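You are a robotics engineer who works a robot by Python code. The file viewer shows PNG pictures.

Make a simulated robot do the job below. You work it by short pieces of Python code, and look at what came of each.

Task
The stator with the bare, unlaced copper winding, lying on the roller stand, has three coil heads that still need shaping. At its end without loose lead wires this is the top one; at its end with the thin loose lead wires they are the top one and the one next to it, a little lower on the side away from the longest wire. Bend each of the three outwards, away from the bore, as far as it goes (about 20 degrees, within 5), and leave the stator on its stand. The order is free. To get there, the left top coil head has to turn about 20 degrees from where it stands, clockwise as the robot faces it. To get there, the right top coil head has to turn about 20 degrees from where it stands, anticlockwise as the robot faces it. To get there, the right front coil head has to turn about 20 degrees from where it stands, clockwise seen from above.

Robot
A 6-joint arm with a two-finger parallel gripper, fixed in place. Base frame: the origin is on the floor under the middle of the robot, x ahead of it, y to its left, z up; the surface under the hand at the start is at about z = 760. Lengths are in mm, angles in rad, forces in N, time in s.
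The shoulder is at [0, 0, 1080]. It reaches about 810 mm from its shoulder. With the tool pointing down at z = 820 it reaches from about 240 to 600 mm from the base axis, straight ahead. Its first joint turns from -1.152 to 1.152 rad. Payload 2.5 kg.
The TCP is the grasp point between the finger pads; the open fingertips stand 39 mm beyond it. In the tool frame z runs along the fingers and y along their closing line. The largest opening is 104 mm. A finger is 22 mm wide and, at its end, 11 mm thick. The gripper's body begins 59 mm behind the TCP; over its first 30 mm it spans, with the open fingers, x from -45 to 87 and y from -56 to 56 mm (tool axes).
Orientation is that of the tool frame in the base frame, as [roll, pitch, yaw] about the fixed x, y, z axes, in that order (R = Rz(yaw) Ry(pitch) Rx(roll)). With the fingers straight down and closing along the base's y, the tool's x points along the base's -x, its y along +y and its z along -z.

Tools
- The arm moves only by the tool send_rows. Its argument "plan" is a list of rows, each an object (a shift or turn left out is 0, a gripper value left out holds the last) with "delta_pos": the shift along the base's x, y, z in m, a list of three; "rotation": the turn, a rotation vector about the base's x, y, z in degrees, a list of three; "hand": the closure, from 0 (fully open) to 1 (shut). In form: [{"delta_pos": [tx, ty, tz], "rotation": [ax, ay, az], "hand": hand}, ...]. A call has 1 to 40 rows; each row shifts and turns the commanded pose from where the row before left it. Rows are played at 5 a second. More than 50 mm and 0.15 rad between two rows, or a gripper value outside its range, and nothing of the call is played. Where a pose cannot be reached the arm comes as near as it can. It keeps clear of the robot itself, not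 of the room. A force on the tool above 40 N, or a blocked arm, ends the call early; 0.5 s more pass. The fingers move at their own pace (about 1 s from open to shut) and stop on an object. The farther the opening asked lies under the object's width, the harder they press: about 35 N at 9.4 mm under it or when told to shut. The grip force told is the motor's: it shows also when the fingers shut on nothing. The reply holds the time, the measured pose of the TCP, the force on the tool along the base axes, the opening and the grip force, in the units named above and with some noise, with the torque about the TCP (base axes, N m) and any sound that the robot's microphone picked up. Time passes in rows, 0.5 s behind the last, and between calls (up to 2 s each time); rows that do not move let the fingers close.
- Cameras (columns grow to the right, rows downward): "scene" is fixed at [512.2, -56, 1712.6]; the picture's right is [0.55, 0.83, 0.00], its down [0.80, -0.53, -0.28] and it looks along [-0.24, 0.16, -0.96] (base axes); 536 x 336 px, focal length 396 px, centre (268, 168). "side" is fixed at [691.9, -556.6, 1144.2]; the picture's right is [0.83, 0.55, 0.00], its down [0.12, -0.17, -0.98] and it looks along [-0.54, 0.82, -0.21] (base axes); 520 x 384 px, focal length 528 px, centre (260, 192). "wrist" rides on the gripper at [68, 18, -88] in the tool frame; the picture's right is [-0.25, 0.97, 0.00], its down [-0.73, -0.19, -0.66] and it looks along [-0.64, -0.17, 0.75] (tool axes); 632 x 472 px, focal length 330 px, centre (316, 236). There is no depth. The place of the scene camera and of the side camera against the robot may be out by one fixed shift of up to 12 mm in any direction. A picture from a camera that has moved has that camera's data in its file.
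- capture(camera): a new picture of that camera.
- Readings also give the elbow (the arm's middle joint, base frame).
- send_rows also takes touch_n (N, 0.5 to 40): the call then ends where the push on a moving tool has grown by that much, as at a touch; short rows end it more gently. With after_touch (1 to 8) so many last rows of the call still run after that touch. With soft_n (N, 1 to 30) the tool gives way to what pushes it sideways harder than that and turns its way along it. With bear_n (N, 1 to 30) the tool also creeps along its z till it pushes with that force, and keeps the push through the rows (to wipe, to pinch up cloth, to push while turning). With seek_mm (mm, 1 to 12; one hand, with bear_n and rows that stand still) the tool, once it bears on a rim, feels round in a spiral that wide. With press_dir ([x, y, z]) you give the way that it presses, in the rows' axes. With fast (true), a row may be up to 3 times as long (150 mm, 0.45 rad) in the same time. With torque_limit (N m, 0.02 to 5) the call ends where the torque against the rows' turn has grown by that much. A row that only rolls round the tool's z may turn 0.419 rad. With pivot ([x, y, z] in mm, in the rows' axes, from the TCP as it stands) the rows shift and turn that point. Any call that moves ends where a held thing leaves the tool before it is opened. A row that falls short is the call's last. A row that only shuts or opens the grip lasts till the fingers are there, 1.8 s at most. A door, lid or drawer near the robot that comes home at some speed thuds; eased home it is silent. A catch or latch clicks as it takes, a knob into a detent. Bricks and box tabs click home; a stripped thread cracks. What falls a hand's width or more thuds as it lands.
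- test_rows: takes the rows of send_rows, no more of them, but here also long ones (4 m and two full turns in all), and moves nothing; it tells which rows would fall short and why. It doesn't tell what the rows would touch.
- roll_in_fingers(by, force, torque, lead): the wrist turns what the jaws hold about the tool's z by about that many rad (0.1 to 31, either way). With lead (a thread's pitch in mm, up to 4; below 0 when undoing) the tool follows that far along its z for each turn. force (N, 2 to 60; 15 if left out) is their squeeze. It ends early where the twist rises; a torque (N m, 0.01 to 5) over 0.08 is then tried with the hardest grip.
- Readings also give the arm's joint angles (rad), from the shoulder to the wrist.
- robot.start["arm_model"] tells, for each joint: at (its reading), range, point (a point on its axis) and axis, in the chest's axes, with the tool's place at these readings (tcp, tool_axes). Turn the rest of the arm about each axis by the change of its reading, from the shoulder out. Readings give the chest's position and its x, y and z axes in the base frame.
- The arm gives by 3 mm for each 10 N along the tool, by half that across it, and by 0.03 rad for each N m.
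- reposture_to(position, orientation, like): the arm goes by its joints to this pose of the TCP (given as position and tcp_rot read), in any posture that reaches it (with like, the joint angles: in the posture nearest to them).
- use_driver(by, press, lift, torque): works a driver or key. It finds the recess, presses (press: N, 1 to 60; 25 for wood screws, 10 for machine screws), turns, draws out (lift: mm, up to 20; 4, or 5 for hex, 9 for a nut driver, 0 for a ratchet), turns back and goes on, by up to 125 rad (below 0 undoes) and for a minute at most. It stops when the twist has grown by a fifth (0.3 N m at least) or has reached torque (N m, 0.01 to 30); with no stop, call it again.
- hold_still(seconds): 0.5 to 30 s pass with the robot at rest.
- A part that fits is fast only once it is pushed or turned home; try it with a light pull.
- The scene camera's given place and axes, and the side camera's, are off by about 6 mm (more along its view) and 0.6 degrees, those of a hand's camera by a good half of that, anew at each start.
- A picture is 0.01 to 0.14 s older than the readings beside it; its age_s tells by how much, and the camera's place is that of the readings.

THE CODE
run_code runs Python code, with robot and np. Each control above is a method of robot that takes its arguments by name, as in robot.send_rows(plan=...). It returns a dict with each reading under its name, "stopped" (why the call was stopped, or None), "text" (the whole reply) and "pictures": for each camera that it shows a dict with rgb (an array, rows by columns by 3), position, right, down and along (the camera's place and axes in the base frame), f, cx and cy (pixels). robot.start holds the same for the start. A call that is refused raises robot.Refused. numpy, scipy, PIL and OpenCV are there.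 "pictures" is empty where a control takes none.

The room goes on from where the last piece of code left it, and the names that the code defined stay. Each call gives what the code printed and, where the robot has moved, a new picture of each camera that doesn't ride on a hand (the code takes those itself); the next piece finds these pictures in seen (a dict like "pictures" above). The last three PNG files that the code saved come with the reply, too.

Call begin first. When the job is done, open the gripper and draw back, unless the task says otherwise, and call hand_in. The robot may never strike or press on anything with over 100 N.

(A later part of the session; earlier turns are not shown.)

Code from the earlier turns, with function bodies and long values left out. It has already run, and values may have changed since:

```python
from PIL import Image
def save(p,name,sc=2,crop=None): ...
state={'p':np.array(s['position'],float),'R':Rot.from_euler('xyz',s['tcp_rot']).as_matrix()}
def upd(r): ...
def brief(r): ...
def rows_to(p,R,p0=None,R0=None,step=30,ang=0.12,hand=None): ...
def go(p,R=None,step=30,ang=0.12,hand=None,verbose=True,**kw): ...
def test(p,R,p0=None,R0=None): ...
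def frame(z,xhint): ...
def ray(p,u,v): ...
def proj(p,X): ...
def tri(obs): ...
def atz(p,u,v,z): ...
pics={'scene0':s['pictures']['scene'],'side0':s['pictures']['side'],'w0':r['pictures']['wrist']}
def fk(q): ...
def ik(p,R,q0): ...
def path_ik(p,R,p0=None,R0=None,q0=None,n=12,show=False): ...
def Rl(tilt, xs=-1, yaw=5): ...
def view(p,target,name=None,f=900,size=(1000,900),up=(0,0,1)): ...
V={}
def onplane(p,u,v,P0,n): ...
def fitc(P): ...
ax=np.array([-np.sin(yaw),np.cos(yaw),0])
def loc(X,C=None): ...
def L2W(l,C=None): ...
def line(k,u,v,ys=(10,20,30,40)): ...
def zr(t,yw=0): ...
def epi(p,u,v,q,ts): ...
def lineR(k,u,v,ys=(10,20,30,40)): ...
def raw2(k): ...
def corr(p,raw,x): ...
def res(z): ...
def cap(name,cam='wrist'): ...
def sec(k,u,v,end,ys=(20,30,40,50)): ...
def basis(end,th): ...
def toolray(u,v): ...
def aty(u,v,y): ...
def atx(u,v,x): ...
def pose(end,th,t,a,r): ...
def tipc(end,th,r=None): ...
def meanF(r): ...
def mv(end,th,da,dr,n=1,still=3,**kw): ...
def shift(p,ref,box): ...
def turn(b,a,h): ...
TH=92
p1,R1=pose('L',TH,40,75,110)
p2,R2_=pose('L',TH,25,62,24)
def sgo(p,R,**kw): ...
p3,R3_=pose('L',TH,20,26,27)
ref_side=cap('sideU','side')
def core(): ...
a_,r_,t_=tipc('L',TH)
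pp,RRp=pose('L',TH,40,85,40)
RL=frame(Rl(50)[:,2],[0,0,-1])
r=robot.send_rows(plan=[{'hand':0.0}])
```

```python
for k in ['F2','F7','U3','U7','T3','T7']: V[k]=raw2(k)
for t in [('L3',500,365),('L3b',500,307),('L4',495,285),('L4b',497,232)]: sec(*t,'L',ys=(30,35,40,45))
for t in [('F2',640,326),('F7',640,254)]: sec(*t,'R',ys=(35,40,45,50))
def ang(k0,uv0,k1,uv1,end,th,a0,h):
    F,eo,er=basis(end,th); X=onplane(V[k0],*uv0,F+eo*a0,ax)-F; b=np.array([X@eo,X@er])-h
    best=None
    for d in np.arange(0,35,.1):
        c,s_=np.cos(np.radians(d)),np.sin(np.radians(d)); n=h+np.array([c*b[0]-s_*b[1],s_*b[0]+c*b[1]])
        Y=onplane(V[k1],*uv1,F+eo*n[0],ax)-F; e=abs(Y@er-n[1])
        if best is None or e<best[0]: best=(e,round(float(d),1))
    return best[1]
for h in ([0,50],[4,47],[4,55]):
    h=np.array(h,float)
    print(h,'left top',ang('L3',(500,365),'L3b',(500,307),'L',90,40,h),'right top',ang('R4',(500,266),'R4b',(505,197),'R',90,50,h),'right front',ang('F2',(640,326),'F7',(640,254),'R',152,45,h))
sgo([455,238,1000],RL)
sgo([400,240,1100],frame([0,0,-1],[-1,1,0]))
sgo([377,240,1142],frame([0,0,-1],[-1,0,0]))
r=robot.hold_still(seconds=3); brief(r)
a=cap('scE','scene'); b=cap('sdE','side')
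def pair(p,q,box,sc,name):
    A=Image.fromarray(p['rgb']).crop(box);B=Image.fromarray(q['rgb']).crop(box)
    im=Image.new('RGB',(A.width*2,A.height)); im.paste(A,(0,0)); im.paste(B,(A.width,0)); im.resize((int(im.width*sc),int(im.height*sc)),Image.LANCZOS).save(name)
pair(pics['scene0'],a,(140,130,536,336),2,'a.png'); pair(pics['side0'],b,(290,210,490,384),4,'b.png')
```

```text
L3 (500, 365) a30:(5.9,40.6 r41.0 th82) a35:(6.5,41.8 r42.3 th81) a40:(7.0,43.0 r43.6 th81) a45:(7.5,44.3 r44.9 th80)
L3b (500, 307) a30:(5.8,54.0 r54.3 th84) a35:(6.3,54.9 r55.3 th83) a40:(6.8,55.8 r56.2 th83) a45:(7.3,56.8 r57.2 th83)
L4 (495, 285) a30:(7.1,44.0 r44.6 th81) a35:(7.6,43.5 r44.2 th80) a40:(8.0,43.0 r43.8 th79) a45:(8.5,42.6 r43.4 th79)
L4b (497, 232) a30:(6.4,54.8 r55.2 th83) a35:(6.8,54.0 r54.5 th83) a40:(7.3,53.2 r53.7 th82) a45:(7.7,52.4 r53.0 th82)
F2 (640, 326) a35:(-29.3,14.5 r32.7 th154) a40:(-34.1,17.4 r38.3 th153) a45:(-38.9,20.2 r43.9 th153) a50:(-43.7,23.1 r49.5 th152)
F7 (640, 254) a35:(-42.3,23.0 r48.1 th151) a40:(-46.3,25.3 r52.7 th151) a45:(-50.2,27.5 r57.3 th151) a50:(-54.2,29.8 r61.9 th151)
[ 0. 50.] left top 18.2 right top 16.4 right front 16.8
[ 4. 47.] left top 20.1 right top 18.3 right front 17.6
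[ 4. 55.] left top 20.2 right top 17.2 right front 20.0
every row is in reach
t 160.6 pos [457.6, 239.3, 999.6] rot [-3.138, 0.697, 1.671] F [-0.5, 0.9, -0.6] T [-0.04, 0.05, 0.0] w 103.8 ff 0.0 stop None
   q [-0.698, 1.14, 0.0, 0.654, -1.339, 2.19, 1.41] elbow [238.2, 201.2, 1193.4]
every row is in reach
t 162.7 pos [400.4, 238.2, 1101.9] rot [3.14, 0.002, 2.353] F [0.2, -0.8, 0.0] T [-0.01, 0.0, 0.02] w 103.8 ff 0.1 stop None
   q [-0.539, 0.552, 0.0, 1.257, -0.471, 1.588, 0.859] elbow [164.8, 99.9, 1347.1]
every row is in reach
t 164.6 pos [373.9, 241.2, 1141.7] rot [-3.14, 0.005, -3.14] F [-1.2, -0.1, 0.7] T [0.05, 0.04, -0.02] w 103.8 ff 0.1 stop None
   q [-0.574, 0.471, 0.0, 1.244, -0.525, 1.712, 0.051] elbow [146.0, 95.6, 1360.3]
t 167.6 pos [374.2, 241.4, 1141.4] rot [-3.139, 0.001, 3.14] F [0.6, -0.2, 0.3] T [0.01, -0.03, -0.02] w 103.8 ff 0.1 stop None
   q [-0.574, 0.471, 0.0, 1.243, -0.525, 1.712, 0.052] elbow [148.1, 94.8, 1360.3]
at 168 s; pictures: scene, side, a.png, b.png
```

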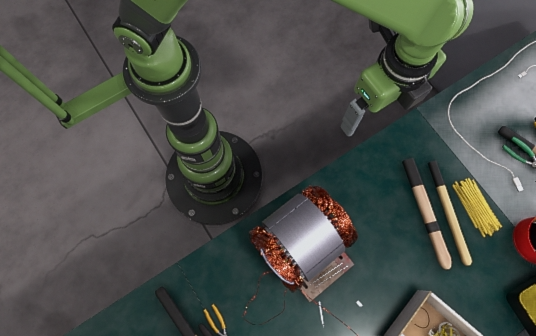

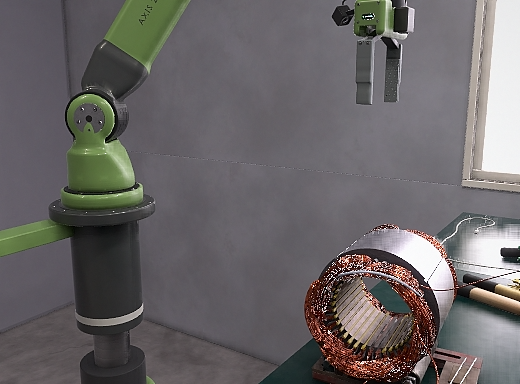

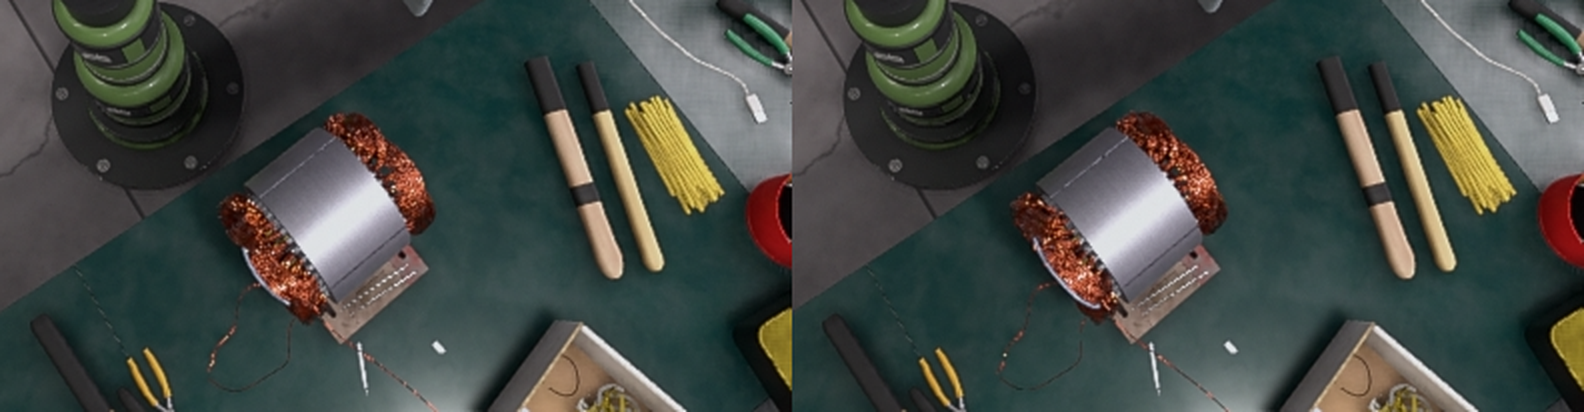

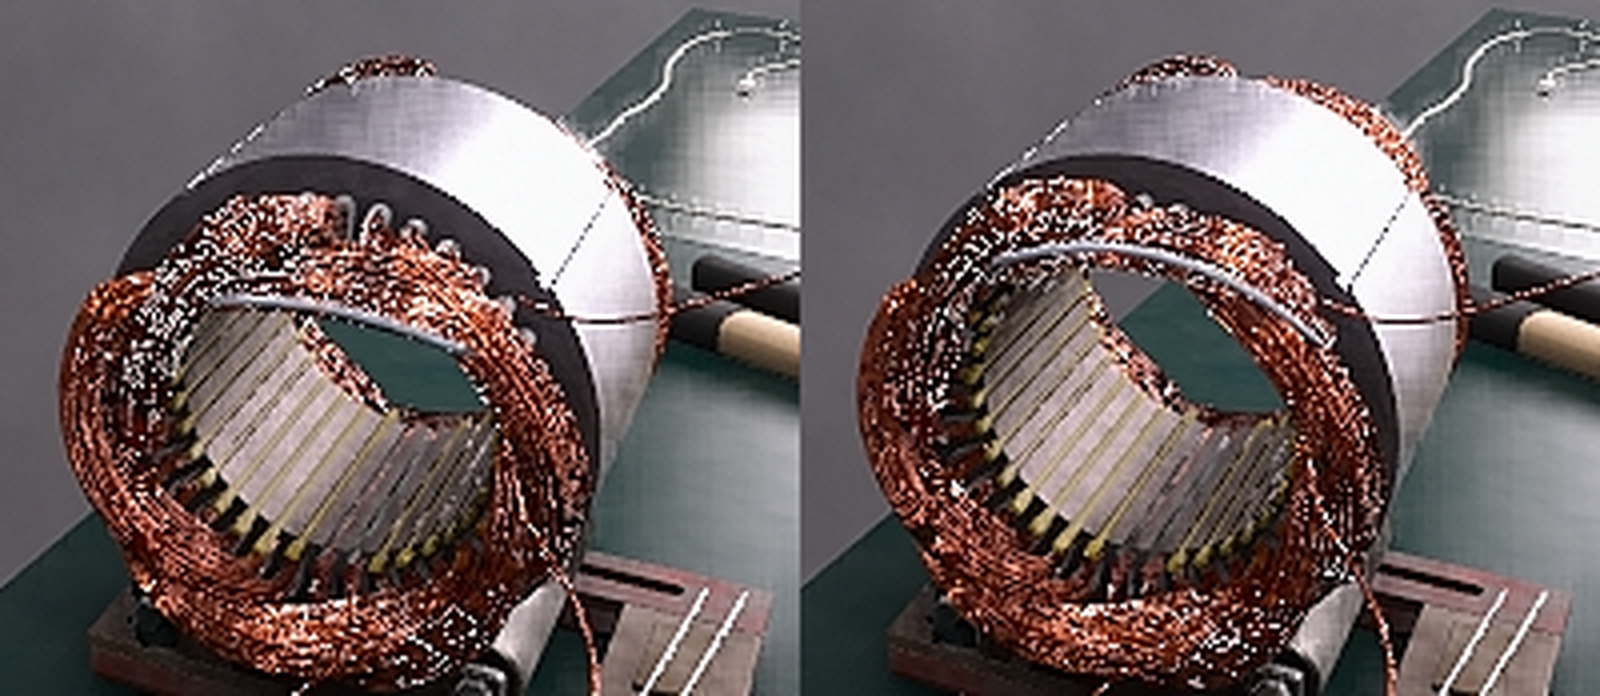

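Request:
hand_in()

```text
Handed in.
```

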